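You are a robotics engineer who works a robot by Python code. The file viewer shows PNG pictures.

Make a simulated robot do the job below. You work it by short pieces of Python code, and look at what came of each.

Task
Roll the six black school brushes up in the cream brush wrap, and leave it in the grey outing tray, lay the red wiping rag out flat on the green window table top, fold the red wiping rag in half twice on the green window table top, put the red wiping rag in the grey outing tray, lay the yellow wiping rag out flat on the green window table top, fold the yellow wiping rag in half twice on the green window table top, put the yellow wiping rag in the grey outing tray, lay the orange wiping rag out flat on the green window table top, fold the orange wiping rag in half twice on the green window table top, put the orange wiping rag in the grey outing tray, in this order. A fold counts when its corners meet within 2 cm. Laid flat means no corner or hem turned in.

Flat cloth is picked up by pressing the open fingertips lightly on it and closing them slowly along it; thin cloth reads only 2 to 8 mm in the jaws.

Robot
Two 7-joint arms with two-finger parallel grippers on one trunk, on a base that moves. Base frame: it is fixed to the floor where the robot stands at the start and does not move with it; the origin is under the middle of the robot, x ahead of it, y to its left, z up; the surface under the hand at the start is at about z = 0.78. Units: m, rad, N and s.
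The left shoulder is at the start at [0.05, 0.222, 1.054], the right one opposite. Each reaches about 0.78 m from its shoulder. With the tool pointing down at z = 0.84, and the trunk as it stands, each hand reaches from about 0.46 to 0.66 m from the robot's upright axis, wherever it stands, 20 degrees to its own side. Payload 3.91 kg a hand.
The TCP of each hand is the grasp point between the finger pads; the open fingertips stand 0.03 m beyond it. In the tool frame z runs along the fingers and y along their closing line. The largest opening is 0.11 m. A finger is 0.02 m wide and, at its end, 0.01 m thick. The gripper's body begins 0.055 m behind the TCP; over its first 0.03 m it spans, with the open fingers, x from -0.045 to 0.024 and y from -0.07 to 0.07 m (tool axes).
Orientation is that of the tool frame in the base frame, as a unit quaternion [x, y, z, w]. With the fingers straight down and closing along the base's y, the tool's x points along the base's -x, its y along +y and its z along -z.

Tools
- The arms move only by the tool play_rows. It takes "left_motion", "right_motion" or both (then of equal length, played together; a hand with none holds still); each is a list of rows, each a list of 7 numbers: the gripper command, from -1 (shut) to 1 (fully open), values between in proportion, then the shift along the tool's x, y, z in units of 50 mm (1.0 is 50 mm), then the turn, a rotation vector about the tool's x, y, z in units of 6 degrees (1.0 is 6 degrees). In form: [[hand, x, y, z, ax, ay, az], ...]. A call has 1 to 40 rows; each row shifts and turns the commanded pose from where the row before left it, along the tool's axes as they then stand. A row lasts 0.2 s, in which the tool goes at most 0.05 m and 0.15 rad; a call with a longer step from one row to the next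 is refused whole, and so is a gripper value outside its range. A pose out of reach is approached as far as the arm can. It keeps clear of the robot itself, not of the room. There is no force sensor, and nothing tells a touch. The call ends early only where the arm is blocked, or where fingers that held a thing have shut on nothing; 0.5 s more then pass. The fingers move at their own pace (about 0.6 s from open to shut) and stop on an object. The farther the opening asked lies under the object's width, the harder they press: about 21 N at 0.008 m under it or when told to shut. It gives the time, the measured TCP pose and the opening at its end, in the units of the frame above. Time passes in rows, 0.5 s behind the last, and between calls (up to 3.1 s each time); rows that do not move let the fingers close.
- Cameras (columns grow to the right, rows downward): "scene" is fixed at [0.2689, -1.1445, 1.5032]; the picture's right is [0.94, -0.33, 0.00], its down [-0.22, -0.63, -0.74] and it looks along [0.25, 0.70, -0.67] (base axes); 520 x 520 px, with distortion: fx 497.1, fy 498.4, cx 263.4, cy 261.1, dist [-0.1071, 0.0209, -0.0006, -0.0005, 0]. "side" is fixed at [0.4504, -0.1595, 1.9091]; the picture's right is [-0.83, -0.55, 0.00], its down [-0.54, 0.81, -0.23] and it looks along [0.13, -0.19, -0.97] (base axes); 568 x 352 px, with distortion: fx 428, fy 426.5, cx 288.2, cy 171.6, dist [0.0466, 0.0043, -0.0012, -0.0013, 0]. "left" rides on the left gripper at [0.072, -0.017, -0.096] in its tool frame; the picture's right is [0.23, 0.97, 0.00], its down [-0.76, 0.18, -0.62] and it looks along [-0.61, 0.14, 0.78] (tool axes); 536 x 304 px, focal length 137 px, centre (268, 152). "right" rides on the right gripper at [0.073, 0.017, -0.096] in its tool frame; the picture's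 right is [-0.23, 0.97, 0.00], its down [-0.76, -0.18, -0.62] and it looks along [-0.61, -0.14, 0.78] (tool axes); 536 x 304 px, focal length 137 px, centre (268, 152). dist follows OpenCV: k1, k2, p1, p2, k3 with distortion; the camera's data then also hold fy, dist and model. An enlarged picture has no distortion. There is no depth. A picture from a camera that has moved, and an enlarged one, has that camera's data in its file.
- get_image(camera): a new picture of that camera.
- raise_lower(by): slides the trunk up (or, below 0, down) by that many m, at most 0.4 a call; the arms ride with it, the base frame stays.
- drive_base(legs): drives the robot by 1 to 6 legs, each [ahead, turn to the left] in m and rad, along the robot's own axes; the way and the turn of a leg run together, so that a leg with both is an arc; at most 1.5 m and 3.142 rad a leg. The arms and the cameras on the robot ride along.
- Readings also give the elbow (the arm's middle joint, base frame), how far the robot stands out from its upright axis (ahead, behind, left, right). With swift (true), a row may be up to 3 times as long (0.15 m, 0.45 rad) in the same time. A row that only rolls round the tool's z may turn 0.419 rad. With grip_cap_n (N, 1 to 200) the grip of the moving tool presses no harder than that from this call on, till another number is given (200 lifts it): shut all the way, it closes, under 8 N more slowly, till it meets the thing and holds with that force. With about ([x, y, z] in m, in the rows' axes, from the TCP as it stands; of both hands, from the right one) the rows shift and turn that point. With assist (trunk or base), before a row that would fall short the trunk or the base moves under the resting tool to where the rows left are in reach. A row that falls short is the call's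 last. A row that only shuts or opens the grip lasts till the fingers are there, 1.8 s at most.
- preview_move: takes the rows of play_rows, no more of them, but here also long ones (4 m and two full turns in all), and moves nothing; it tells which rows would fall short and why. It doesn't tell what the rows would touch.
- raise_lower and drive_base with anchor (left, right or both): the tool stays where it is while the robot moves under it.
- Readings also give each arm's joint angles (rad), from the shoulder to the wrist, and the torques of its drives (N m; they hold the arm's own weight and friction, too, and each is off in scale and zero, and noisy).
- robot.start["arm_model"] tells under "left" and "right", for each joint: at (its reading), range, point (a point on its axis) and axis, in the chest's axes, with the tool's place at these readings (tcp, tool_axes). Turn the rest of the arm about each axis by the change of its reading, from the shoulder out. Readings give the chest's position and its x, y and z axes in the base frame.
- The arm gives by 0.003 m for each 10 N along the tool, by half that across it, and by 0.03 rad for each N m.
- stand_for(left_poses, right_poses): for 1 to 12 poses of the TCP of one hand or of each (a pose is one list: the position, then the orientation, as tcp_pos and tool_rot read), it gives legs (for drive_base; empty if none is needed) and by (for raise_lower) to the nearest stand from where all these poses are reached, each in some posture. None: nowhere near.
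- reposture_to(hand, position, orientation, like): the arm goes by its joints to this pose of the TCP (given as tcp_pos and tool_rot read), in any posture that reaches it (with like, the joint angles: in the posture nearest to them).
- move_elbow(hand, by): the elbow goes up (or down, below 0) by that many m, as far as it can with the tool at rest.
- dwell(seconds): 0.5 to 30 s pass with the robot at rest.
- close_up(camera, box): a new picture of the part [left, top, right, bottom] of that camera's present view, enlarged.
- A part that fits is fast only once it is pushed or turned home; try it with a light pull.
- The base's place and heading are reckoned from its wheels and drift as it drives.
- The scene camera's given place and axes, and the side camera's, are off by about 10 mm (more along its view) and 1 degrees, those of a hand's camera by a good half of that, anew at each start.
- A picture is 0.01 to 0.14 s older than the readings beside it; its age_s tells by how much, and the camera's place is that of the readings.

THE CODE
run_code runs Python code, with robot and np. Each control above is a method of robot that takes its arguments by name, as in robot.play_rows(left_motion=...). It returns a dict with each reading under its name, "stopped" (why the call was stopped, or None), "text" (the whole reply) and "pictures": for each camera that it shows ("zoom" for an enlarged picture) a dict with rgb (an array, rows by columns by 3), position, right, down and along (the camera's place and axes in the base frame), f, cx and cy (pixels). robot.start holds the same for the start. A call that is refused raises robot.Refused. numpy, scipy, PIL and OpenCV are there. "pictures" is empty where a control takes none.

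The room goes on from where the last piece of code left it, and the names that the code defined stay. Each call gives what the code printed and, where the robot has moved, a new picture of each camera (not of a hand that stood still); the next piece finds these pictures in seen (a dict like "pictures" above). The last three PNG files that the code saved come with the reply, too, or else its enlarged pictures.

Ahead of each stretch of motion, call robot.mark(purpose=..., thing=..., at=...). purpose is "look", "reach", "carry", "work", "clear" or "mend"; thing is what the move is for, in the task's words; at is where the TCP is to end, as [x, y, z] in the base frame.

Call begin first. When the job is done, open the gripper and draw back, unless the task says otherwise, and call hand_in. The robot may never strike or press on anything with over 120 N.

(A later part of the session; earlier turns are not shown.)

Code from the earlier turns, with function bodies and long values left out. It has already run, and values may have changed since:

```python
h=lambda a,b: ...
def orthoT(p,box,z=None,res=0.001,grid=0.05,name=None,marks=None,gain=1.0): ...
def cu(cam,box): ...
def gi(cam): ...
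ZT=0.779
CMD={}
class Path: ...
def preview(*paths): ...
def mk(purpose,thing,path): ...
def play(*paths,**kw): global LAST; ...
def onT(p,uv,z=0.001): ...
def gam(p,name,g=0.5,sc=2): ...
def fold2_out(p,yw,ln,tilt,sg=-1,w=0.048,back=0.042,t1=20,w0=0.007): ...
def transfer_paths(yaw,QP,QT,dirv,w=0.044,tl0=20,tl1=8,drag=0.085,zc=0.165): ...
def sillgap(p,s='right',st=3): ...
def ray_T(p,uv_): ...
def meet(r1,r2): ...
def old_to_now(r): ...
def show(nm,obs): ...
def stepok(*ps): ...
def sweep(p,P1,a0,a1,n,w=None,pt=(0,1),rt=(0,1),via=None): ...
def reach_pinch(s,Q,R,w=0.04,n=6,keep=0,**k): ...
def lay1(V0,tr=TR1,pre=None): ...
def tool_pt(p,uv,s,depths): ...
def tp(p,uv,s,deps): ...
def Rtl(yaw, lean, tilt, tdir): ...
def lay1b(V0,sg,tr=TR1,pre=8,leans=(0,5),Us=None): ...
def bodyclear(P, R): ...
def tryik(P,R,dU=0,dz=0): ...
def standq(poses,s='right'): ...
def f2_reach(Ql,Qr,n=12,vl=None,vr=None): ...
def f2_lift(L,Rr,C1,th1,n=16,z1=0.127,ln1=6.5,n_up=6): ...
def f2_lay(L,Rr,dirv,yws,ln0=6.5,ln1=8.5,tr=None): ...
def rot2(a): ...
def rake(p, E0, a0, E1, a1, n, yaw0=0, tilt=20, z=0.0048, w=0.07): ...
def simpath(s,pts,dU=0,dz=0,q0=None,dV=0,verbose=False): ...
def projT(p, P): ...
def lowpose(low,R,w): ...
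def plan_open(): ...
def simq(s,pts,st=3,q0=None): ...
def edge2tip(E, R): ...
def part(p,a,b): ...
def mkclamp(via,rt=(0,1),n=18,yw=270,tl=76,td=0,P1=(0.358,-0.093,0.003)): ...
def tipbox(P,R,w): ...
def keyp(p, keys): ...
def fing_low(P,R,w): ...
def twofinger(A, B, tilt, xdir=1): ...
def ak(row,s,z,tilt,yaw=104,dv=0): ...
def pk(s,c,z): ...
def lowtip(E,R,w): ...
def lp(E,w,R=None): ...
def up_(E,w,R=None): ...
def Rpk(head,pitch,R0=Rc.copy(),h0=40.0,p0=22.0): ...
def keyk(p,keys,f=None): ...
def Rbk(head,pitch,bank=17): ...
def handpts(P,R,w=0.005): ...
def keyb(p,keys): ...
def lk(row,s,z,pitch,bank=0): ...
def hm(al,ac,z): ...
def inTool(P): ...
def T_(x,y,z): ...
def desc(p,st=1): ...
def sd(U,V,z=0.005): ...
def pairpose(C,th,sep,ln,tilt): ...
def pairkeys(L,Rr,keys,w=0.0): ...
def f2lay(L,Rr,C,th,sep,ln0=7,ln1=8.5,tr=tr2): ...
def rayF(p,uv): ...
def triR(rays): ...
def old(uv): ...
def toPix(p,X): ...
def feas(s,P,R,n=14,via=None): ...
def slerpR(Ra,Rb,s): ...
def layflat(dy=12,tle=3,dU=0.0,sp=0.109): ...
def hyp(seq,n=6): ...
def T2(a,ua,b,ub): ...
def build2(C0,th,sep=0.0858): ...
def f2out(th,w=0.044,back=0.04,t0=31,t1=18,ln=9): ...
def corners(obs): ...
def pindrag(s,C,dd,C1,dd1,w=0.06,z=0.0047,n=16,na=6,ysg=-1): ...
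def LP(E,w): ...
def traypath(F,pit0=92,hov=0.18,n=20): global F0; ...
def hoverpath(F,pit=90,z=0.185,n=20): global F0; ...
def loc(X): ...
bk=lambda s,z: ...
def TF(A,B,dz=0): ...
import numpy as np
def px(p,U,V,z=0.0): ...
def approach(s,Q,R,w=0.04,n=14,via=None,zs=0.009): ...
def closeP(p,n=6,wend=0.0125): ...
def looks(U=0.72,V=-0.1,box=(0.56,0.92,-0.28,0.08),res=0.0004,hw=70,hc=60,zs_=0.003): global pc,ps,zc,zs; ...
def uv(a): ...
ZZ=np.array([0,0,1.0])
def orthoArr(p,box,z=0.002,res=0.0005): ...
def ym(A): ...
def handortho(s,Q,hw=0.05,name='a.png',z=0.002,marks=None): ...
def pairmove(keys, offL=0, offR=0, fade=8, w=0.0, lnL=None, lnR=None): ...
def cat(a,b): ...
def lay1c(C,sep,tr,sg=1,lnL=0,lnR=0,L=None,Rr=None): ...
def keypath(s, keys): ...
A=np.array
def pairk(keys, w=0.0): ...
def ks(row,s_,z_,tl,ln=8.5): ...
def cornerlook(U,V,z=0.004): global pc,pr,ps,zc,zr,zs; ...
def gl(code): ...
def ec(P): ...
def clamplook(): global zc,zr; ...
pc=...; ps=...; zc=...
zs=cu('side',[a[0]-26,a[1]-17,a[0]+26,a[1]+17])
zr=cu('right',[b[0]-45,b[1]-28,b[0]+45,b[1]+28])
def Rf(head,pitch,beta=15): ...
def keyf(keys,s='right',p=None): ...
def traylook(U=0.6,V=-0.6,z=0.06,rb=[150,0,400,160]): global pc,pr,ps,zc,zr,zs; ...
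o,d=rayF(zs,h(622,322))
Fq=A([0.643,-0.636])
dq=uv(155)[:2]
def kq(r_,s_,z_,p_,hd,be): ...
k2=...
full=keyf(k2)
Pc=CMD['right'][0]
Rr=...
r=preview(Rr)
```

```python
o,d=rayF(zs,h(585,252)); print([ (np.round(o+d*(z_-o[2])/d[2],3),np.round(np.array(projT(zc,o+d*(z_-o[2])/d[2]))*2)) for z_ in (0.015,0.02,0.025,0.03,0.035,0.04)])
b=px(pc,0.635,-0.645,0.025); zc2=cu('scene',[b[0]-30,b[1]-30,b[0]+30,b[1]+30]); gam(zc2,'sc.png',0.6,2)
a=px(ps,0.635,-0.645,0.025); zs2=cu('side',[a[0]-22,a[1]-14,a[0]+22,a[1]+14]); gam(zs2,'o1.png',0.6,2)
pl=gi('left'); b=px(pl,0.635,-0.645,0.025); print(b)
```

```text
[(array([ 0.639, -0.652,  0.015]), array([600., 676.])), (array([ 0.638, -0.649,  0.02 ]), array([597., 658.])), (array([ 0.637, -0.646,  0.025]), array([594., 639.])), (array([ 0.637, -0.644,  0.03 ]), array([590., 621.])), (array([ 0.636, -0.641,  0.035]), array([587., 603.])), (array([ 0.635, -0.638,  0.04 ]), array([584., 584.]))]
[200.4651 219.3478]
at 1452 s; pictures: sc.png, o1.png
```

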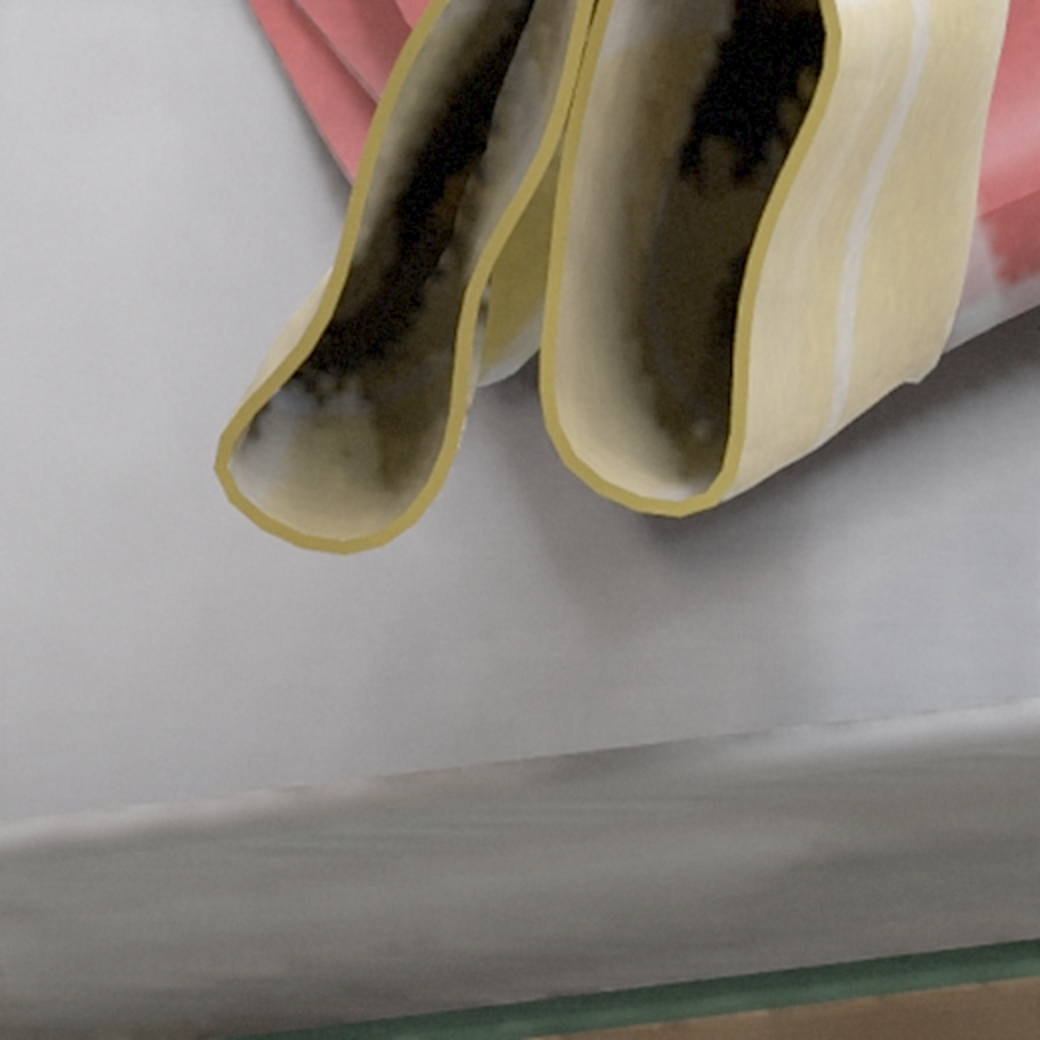

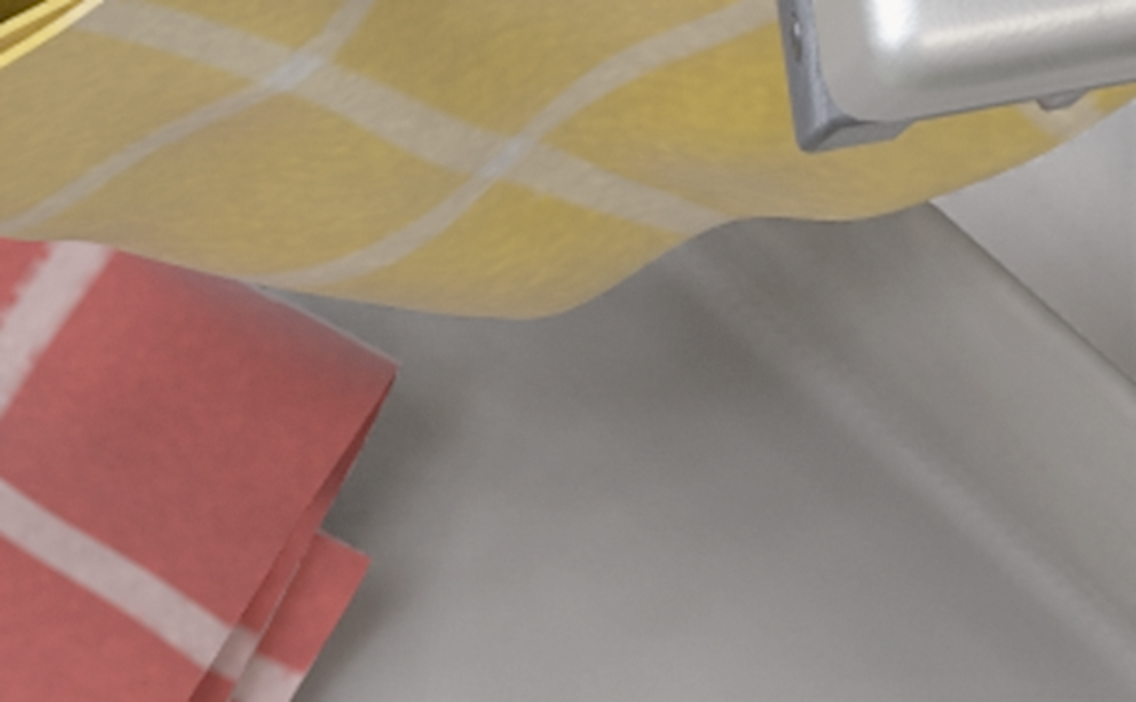

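```python
print(T2(zs2,(540,317),zc2,(488,384)))
print(T2(zs2,(250,283),zc2,(920,382)))
for uvp in [(488,384),(915,382),(680,515),(345,552)]:
    o,d=rayF(zc2,h(*uvp)); print(uvp,[ (np.round(o+d*(z_-o[2])/d[2],3),np.round(np.array(projT(zs2,o+d*(z_-o[2])/d[2]))*2)) for z_ in (0.025,0.035,0.045)])
```

```text
(array([ 0.6353, -0.6389,  0.0379]), 2.6)
(array([ 0.6716, -0.631 ,  0.016 ]), 4.9)
(488, 384) [(array([ 0.635, -0.631,  0.025]), array([482., 432.])), (array([ 0.633, -0.637,  0.035]), array([553., 368.])), (array([ 0.631, -0.643,  0.045]), array([626., 304.]))]
(915, 382) [(array([ 0.674, -0.636,  0.025]), array([255., 171.])), (array([ 0.672, -0.642,  0.035]), array([327., 110.])), (array([ 0.669, -0.648,  0.045]), array([402.,  48.]))]
(680, 515) [(array([ 0.65 , -0.647,  0.025]), array([479., 254.])), (array([ 0.648, -0.653,  0.035]), array([551., 192.])), (array([ 0.646, -0.659,  0.045]), array([624., 129.]))]
(345, 552) [(array([ 0.619, -0.647,  0.025]), array([683., 439.])), (array([ 0.617, -0.653,  0.035]), array([752., 376.])), (array([ 0.616, -0.658,  0.045]), array([824., 311.]))]
at 1452 s; pictures: none, as the robot has not moved
```

```python
Fq=A([0.644,-0.637])
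k2=[kq(0,0,.176,72,146,10),kq(2,.008,.160,72,146,10),kq(3,.017,.152,72,146,10),kq(5,.037,.145,70,146,10),kq(7,.061,.136,68,147,10),kq(9,.085,.122,65,147,10),kq(11,.108,.103,62,148,10),kq(13,.128,.080,58,148,10),kq(15,.144,.056,55,148,10),kq(18,.157,.033,52,148,10)]
full=keyf(k2); print(stepok(full)); r=preview(full)
Rr=Path('right'); Rr.pts=full.pts[:12]
if 'short' not in r['text']:
    mk('carry','yellow wiping rag',full); print(play(Rr)); traylook(0.58,-0.6,0.04,[130,0,400,170])
```

```text
max step 0.035 0.016
True
18 rows: every row is in reach
right tip [ 0.5459 -0.5904  0.1038] err mm [-0.3  0.9  0.8] rot err [-0.   0.  -0.2] w 0.0043 q [ 1.79  1.05 -1.78  1.78 -1.99  1.57 -0.24] tq [10.76, -1.42, 6.54, -0.54]
True
at 1455 s; pictures: scene, right, side, sc.png, o1.png, r.png
```

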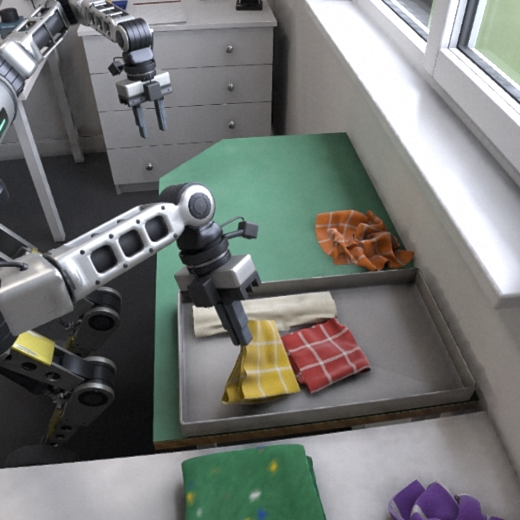

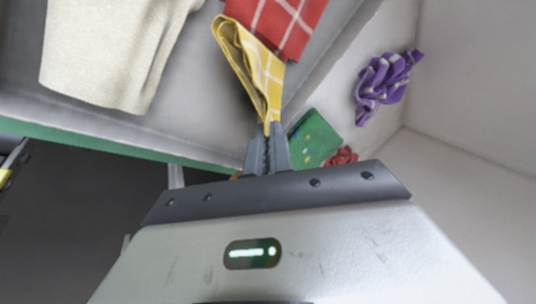

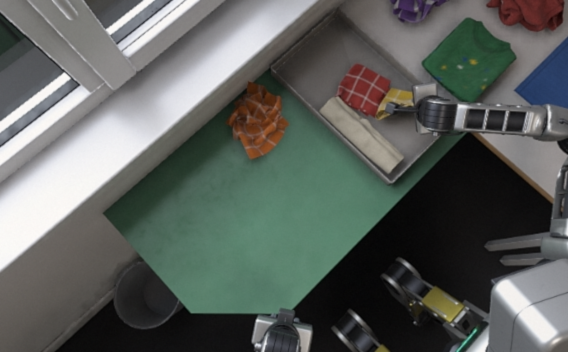

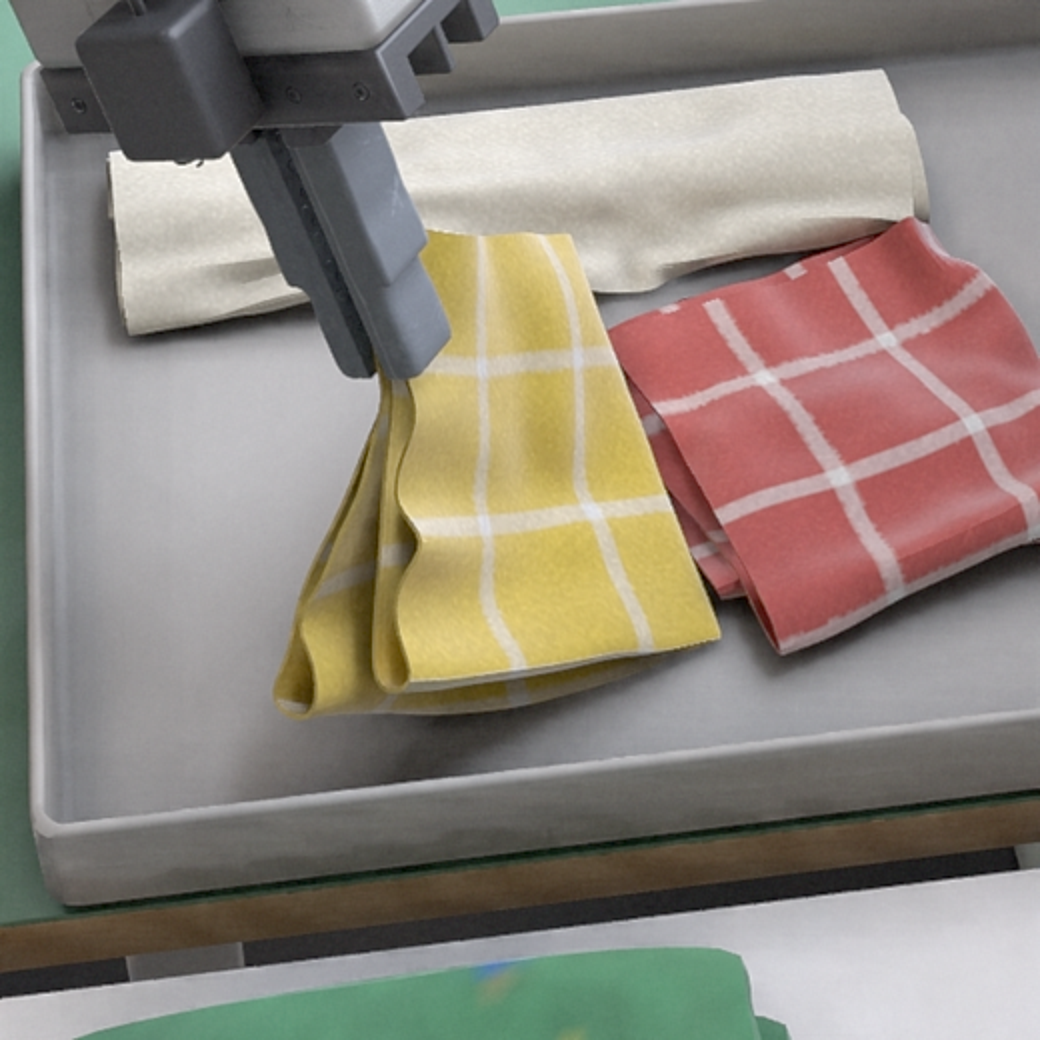

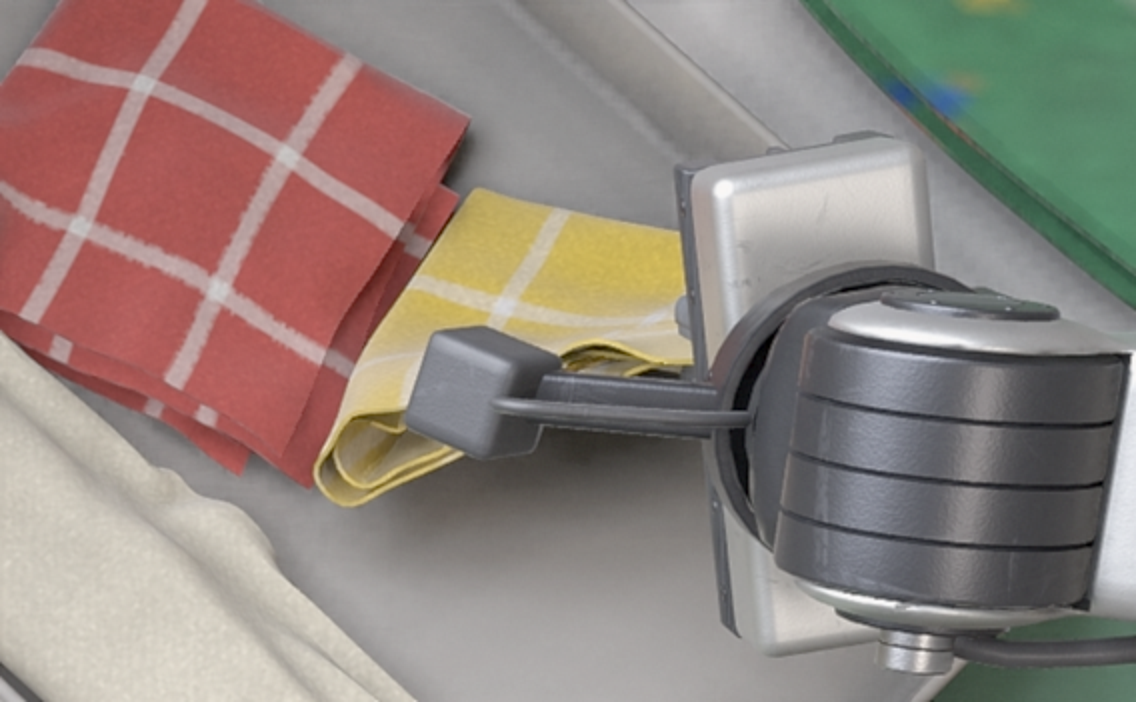

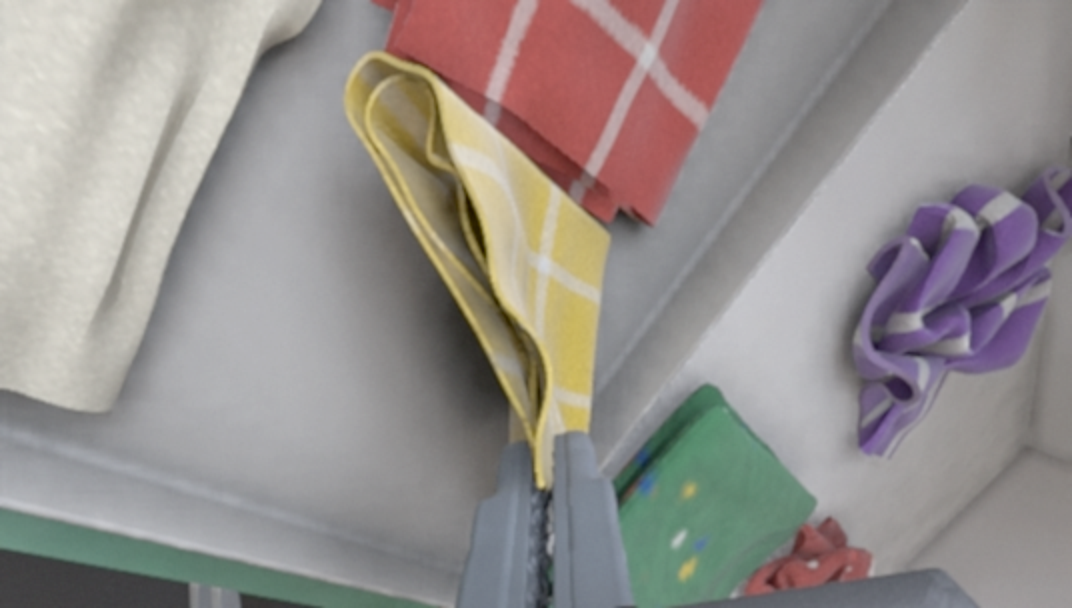

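```python
Rr=Path('right'); Rr.pts=[CMD['right']]+full.pts[12:]
mk('carry','yellow wiping rag',Rr); print(play(Rr)); traylook(0.55,-0.585,0.02,[130,0,400,170])
```

```text
right tip [ 0.5013 -0.5703  0.0338] err mm [-0.4  0.3  0.8] rot err [ 0.   0.1 -0. ] w 0.0043 q [ 1.63  1.12 -1.9   2.08 -2.34  1.52  0.13] tq [9.82, -0.46, 5.83, 0.76]
True
at 1457 s; pictures: scene, right, side, sc.png, o1.png, r.png
```

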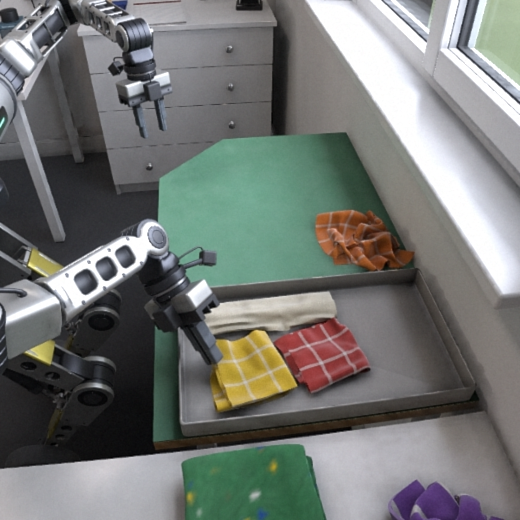

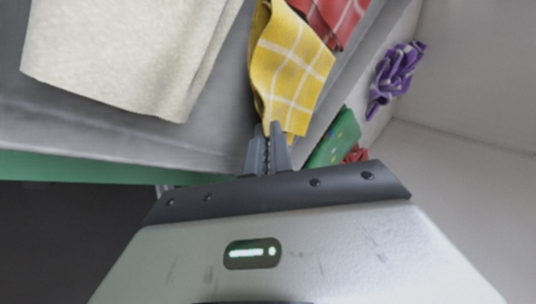

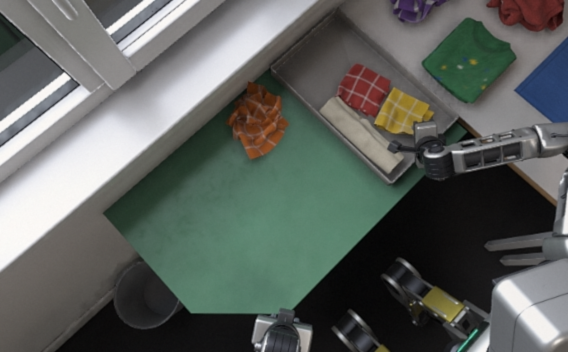

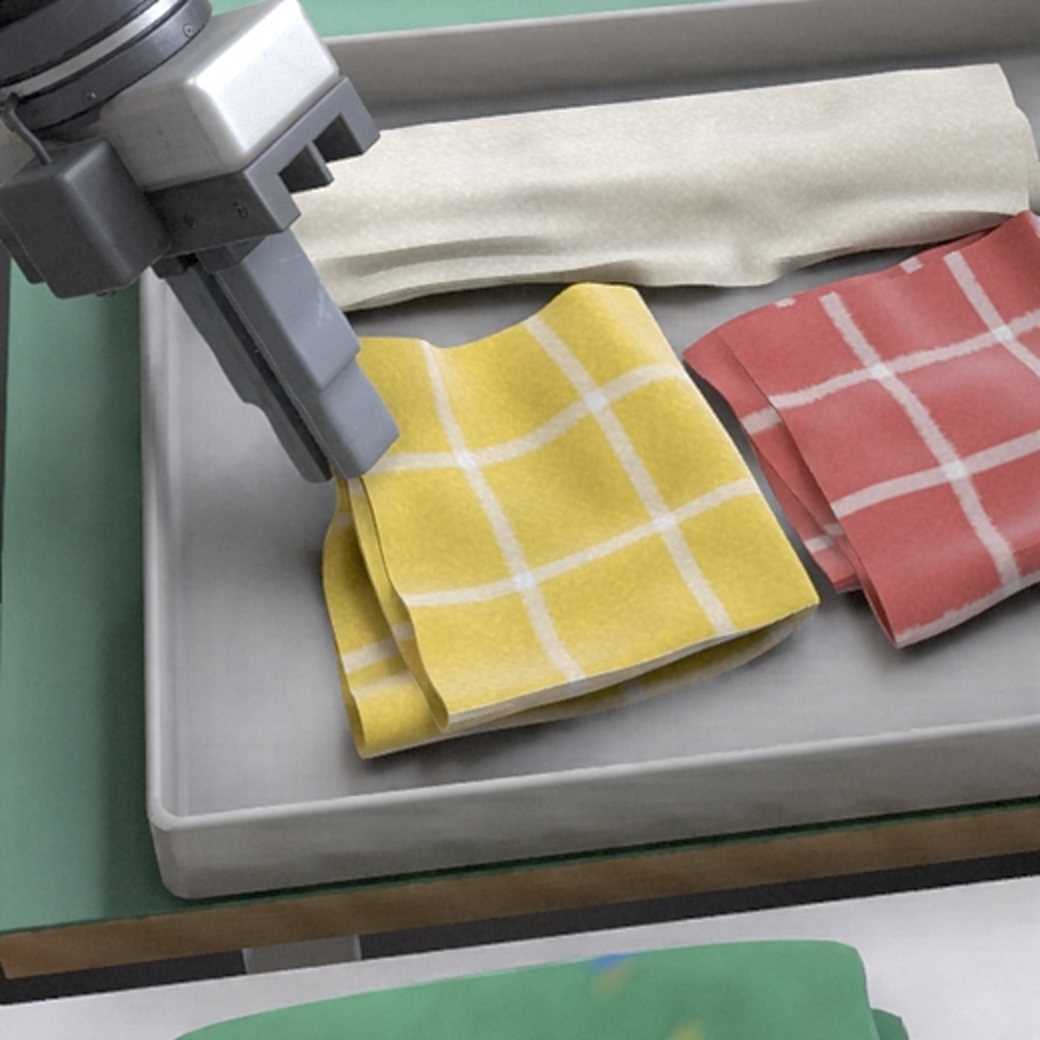

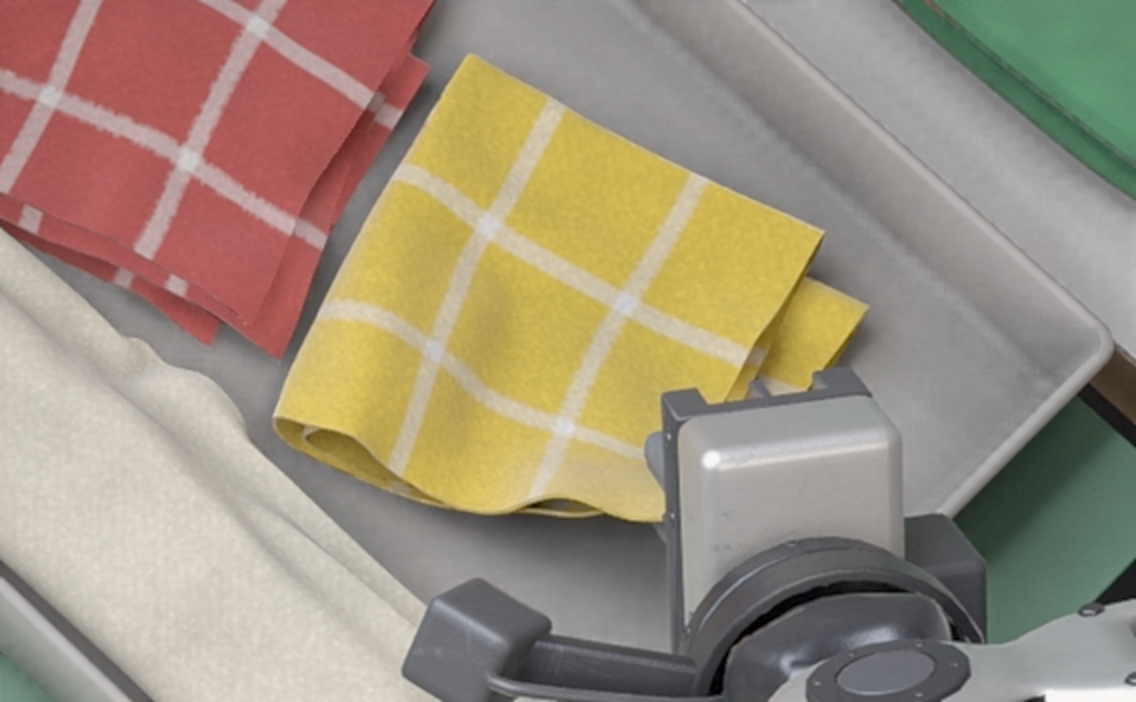

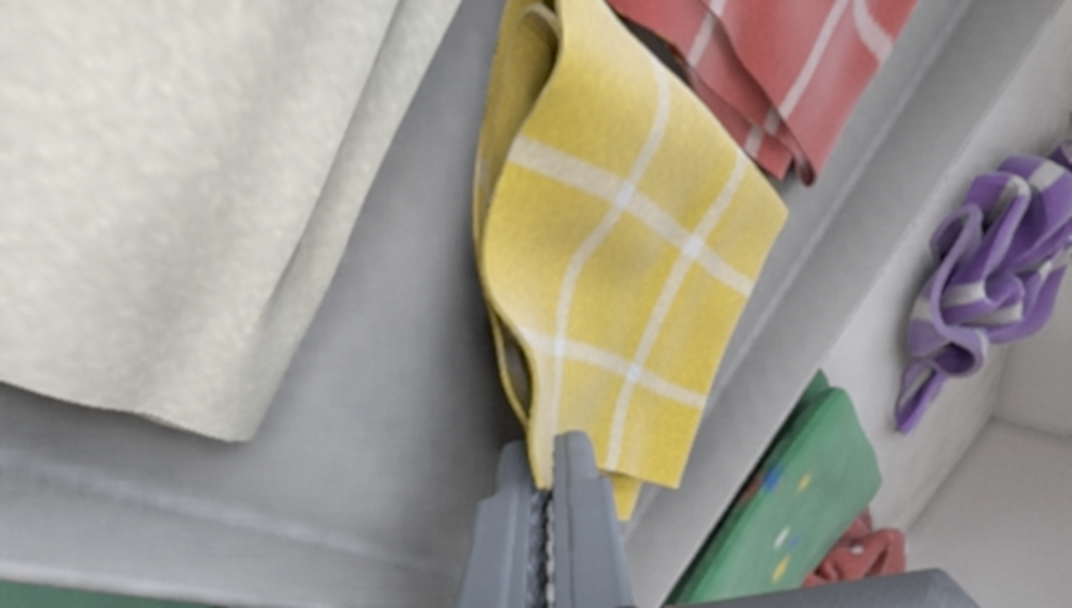

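```python
P,R,w=CMD['right']; Rr=Path('right'); d3=uv(153)
Rr.add(P+d3*0.002-ZZ*0.003,R,0.0).add(P+d3*0.002-ZZ*0.002,R,0.016).add(P+d3*0.003-ZZ*0.001,R,0.026)
for s_,z_ in [(.007,.003),(.015,.010),(.025,.020),(.035,.032),(.043,.047),(.047,.066),(.048,.085)]: Rr.add(P+d3*s_+ZZ*z_,R,0.026)
r=preview(Rr)
if 'short' not in r['text']:
    mk('clear','yellow wiping rag',Rr); print(play(Rr)); traylook(0.54,-0.575,0.01,[180,0,400,140])
```

```text
10 rows: every row is in reach
right tip [ 0.4586 -0.5489  0.1192] err mm [-0.4 -0.   1.2] rot err [0.2 0.1 0.1] w 0.0257 q [ 1.85  1.17 -1.82  2.29 -2.12  1.75  0.11] tq [8.25, -2.1, 5.52, -0.31]
True
at 1460 s; pictures: scene, right, side, sc.png, o1.png, r.png
```

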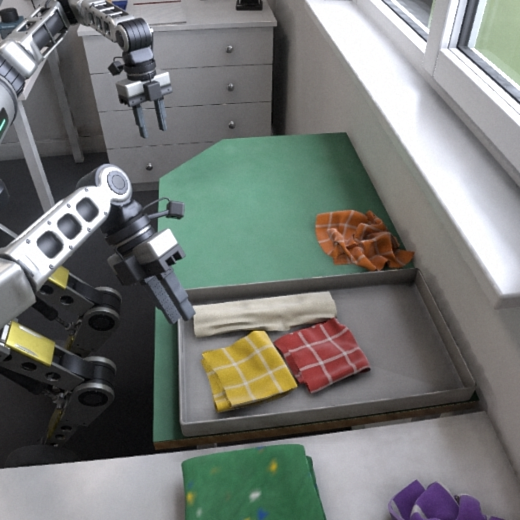

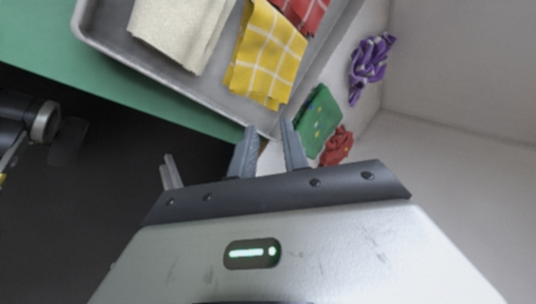

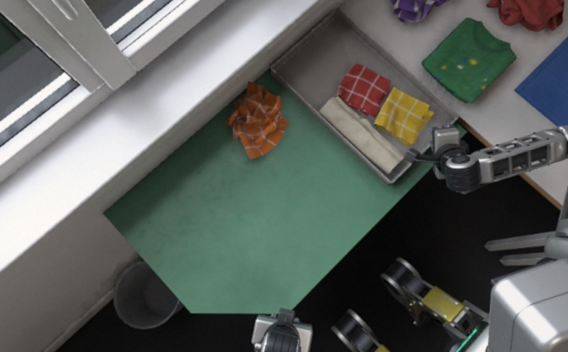

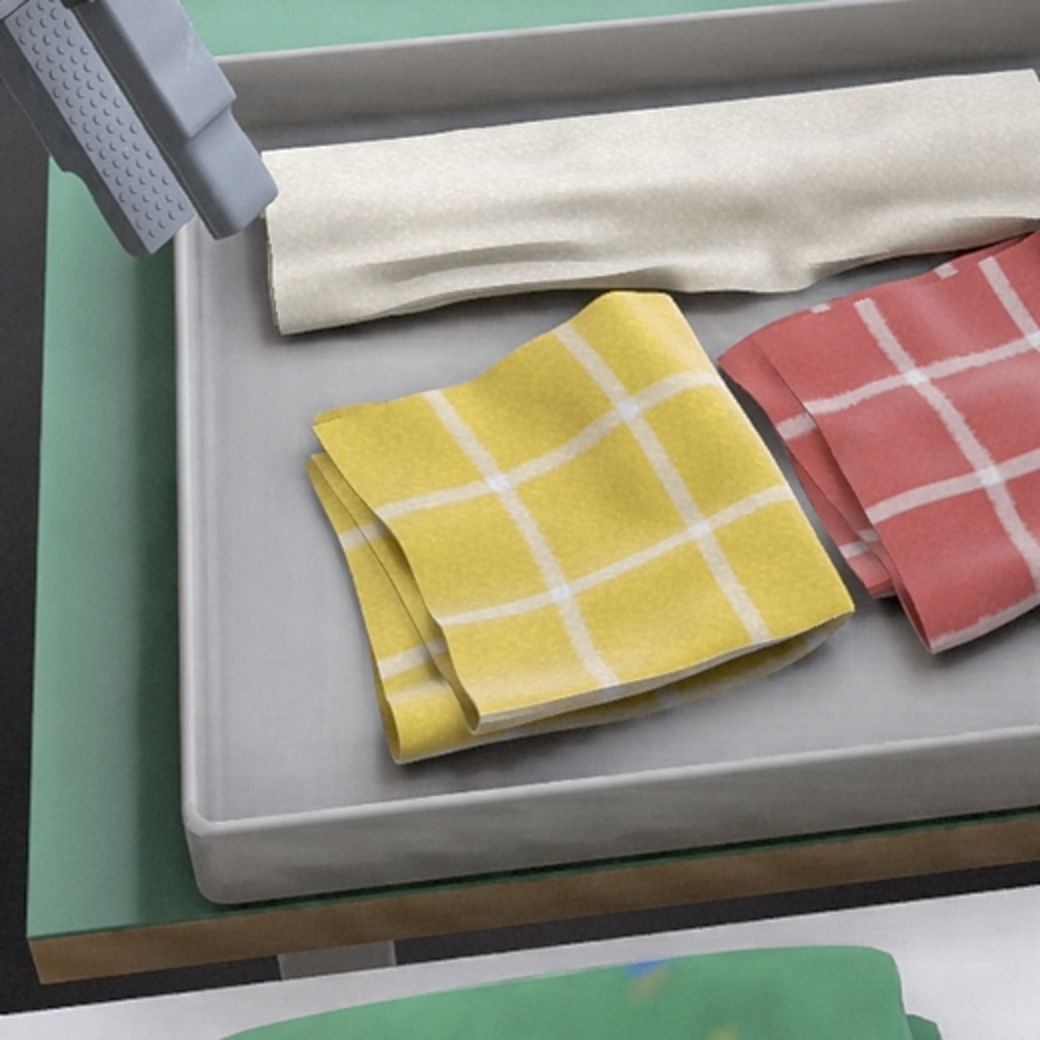

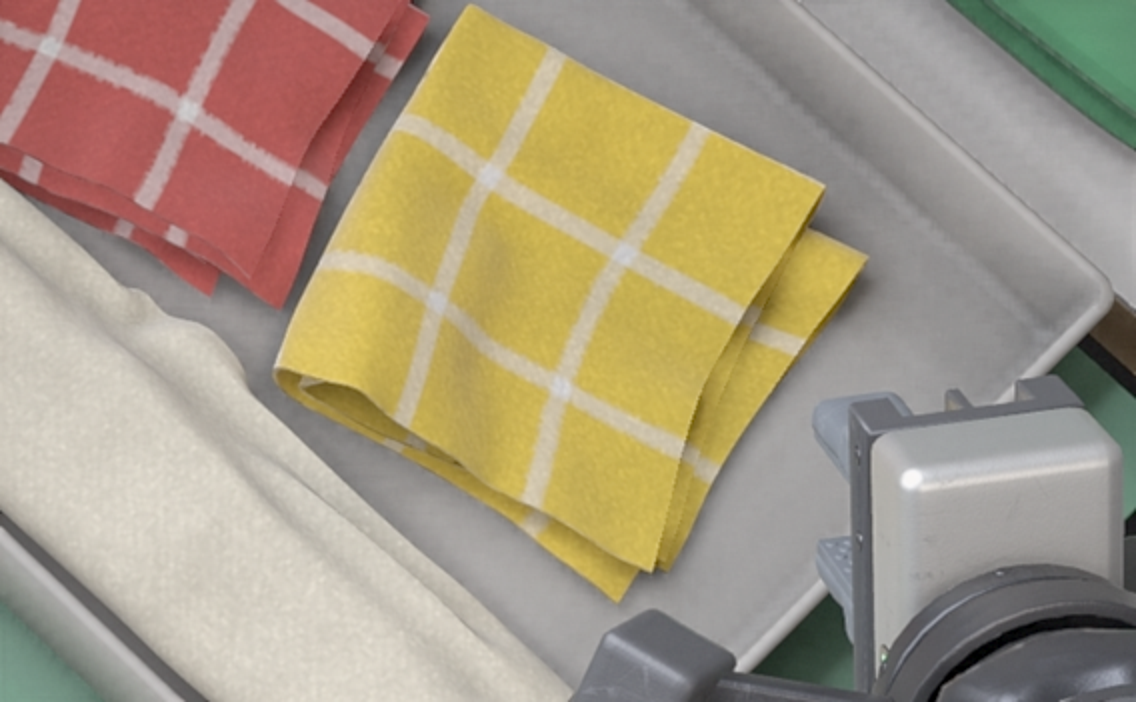

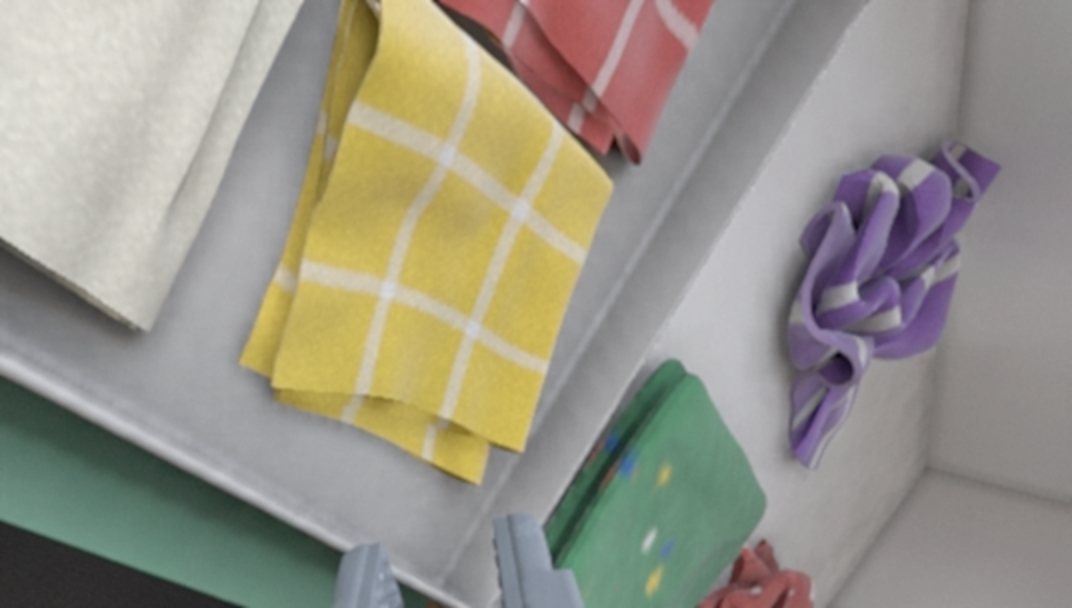

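```python
print(T2(zs,(823,184),zc,(480,722)),T2(zs,(868,257),zc,(400,760)))
cornerlook(0.49,-0.54,0.008)
```

```text
(array([ 0.5231, -0.6514,  0.028 ]), 0.6) (array([ 0.5009, -0.6519,  0.014 ]), 0.4)
at 1460 s; pictures: o1.png, sc.png, r.png
```

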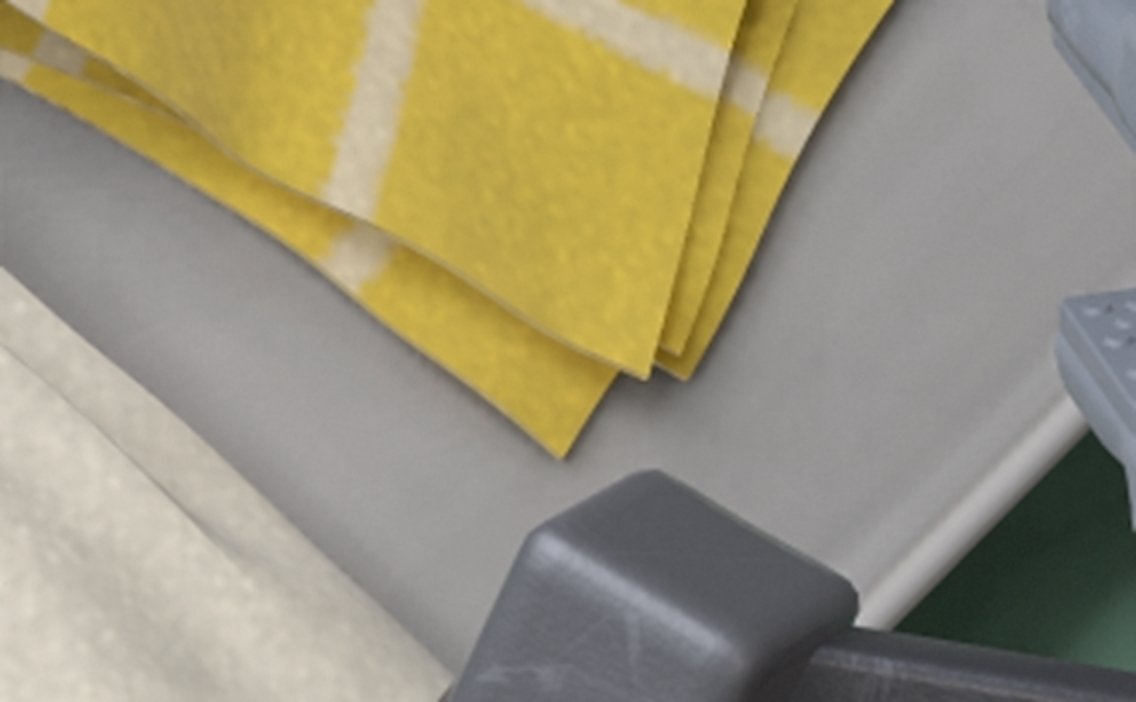

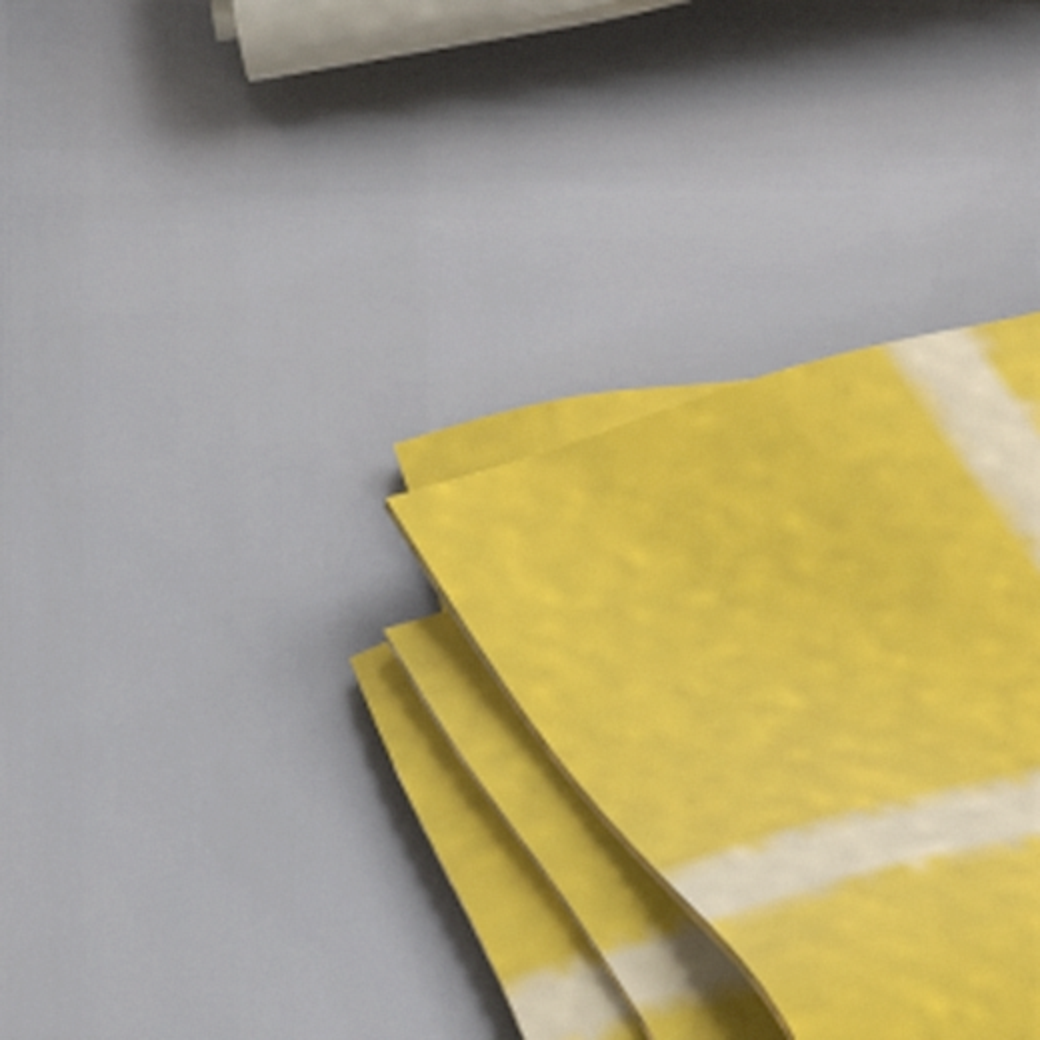

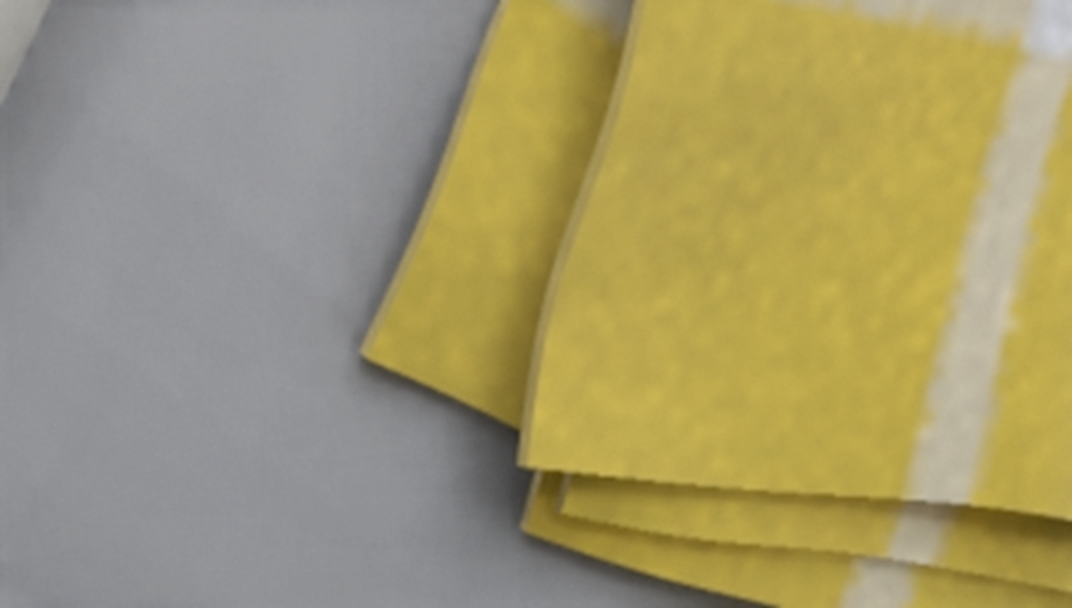

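```python
cs=corners({'nt':[(zs,(564,459)),(zc,(394,444)),(zr,(361,354))],'ft':[(zs,(649,379)),(zc,(386,498)),(zr,(522,466))],
 'fb':[(zs,(680,357)),(zc,(384,630)),(zr,(561,512))],'nb':[(zs,(689,379)),(zc,(349,658)),(zr,(522,528))]})
a=px(ps,0.55,-0.58,0.01); z3=cu('side',[a[0]-55,a[1]-35,a[0]+55,a[1]+35]); orthoT(z3,(0.44,0.66,-0.69,-0.48),z=ZT+0.012,res=0.00025,grid=0.01,name='o1.png',gain=1.2)
```

```text
nt [ 0.4807 -0.5309  0.006 ] [0.5 0.9 1.4]
ft [ 0.4803 -0.541   0.014 ] [0.6 0.9 1.5]
fb [ 0.4797 -0.5477  0.009 ] [0.6 0.8 1.4]
nb [ 0.4773 -0.5475  0.0061] [0.7 0.7 1.4]
nt ft 13.0
nt fb 17.2
nt nb 17.0
ft fb 8.4
ft nb 10.8
fb nb 3.9
at 1460 s; pictures: o1.png
```

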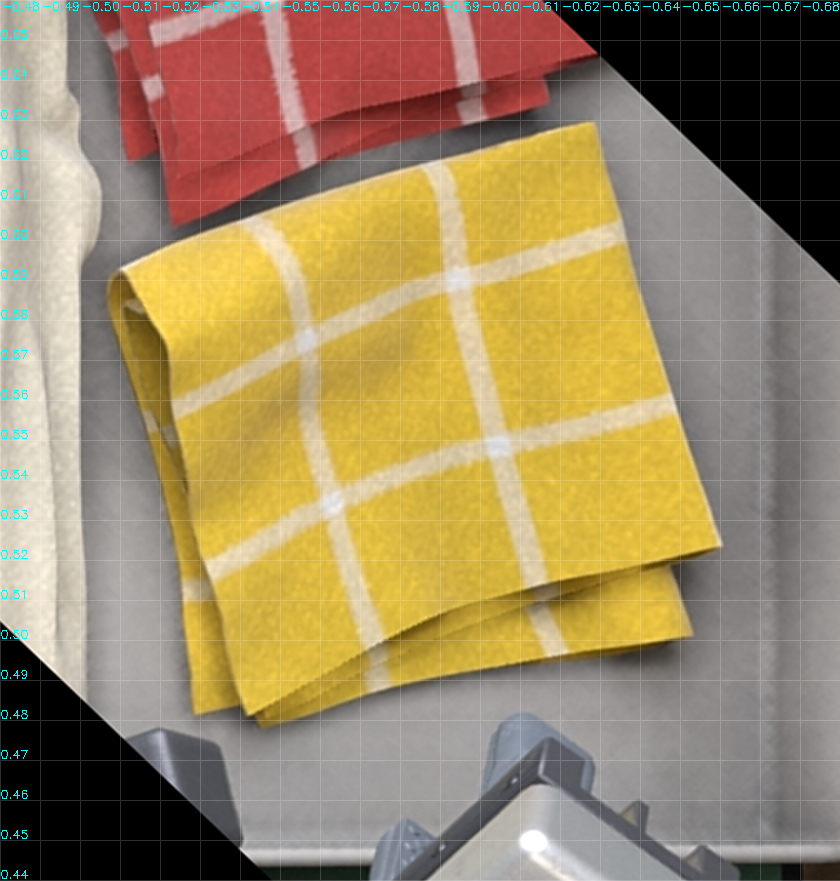

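```python
b=px(pc,0.645,-0.63,0.012); zc=cu('scene',[b[0]-22,b[1]-22,b[0]+22,b[1]+22]); gam(zc,'sc.png',0.7,2)
a=px(ps,0.645,-0.63,0.012); zs=cu('side',[a[0]-19,a[1]-12,a[0]+19,a[1]+12]); gam(zs,'o1.png',0.7,2)
b=px(pc,0.52,-0.65,0.018); zc2=cu('scene',[b[0]-35,b[1]-35,b[0]+55,b[1]+35]); gam(zc2,'a.png',0.7,2)
```

```text
at 1460 s; pictures: sc.png, o1.png, a.png
```

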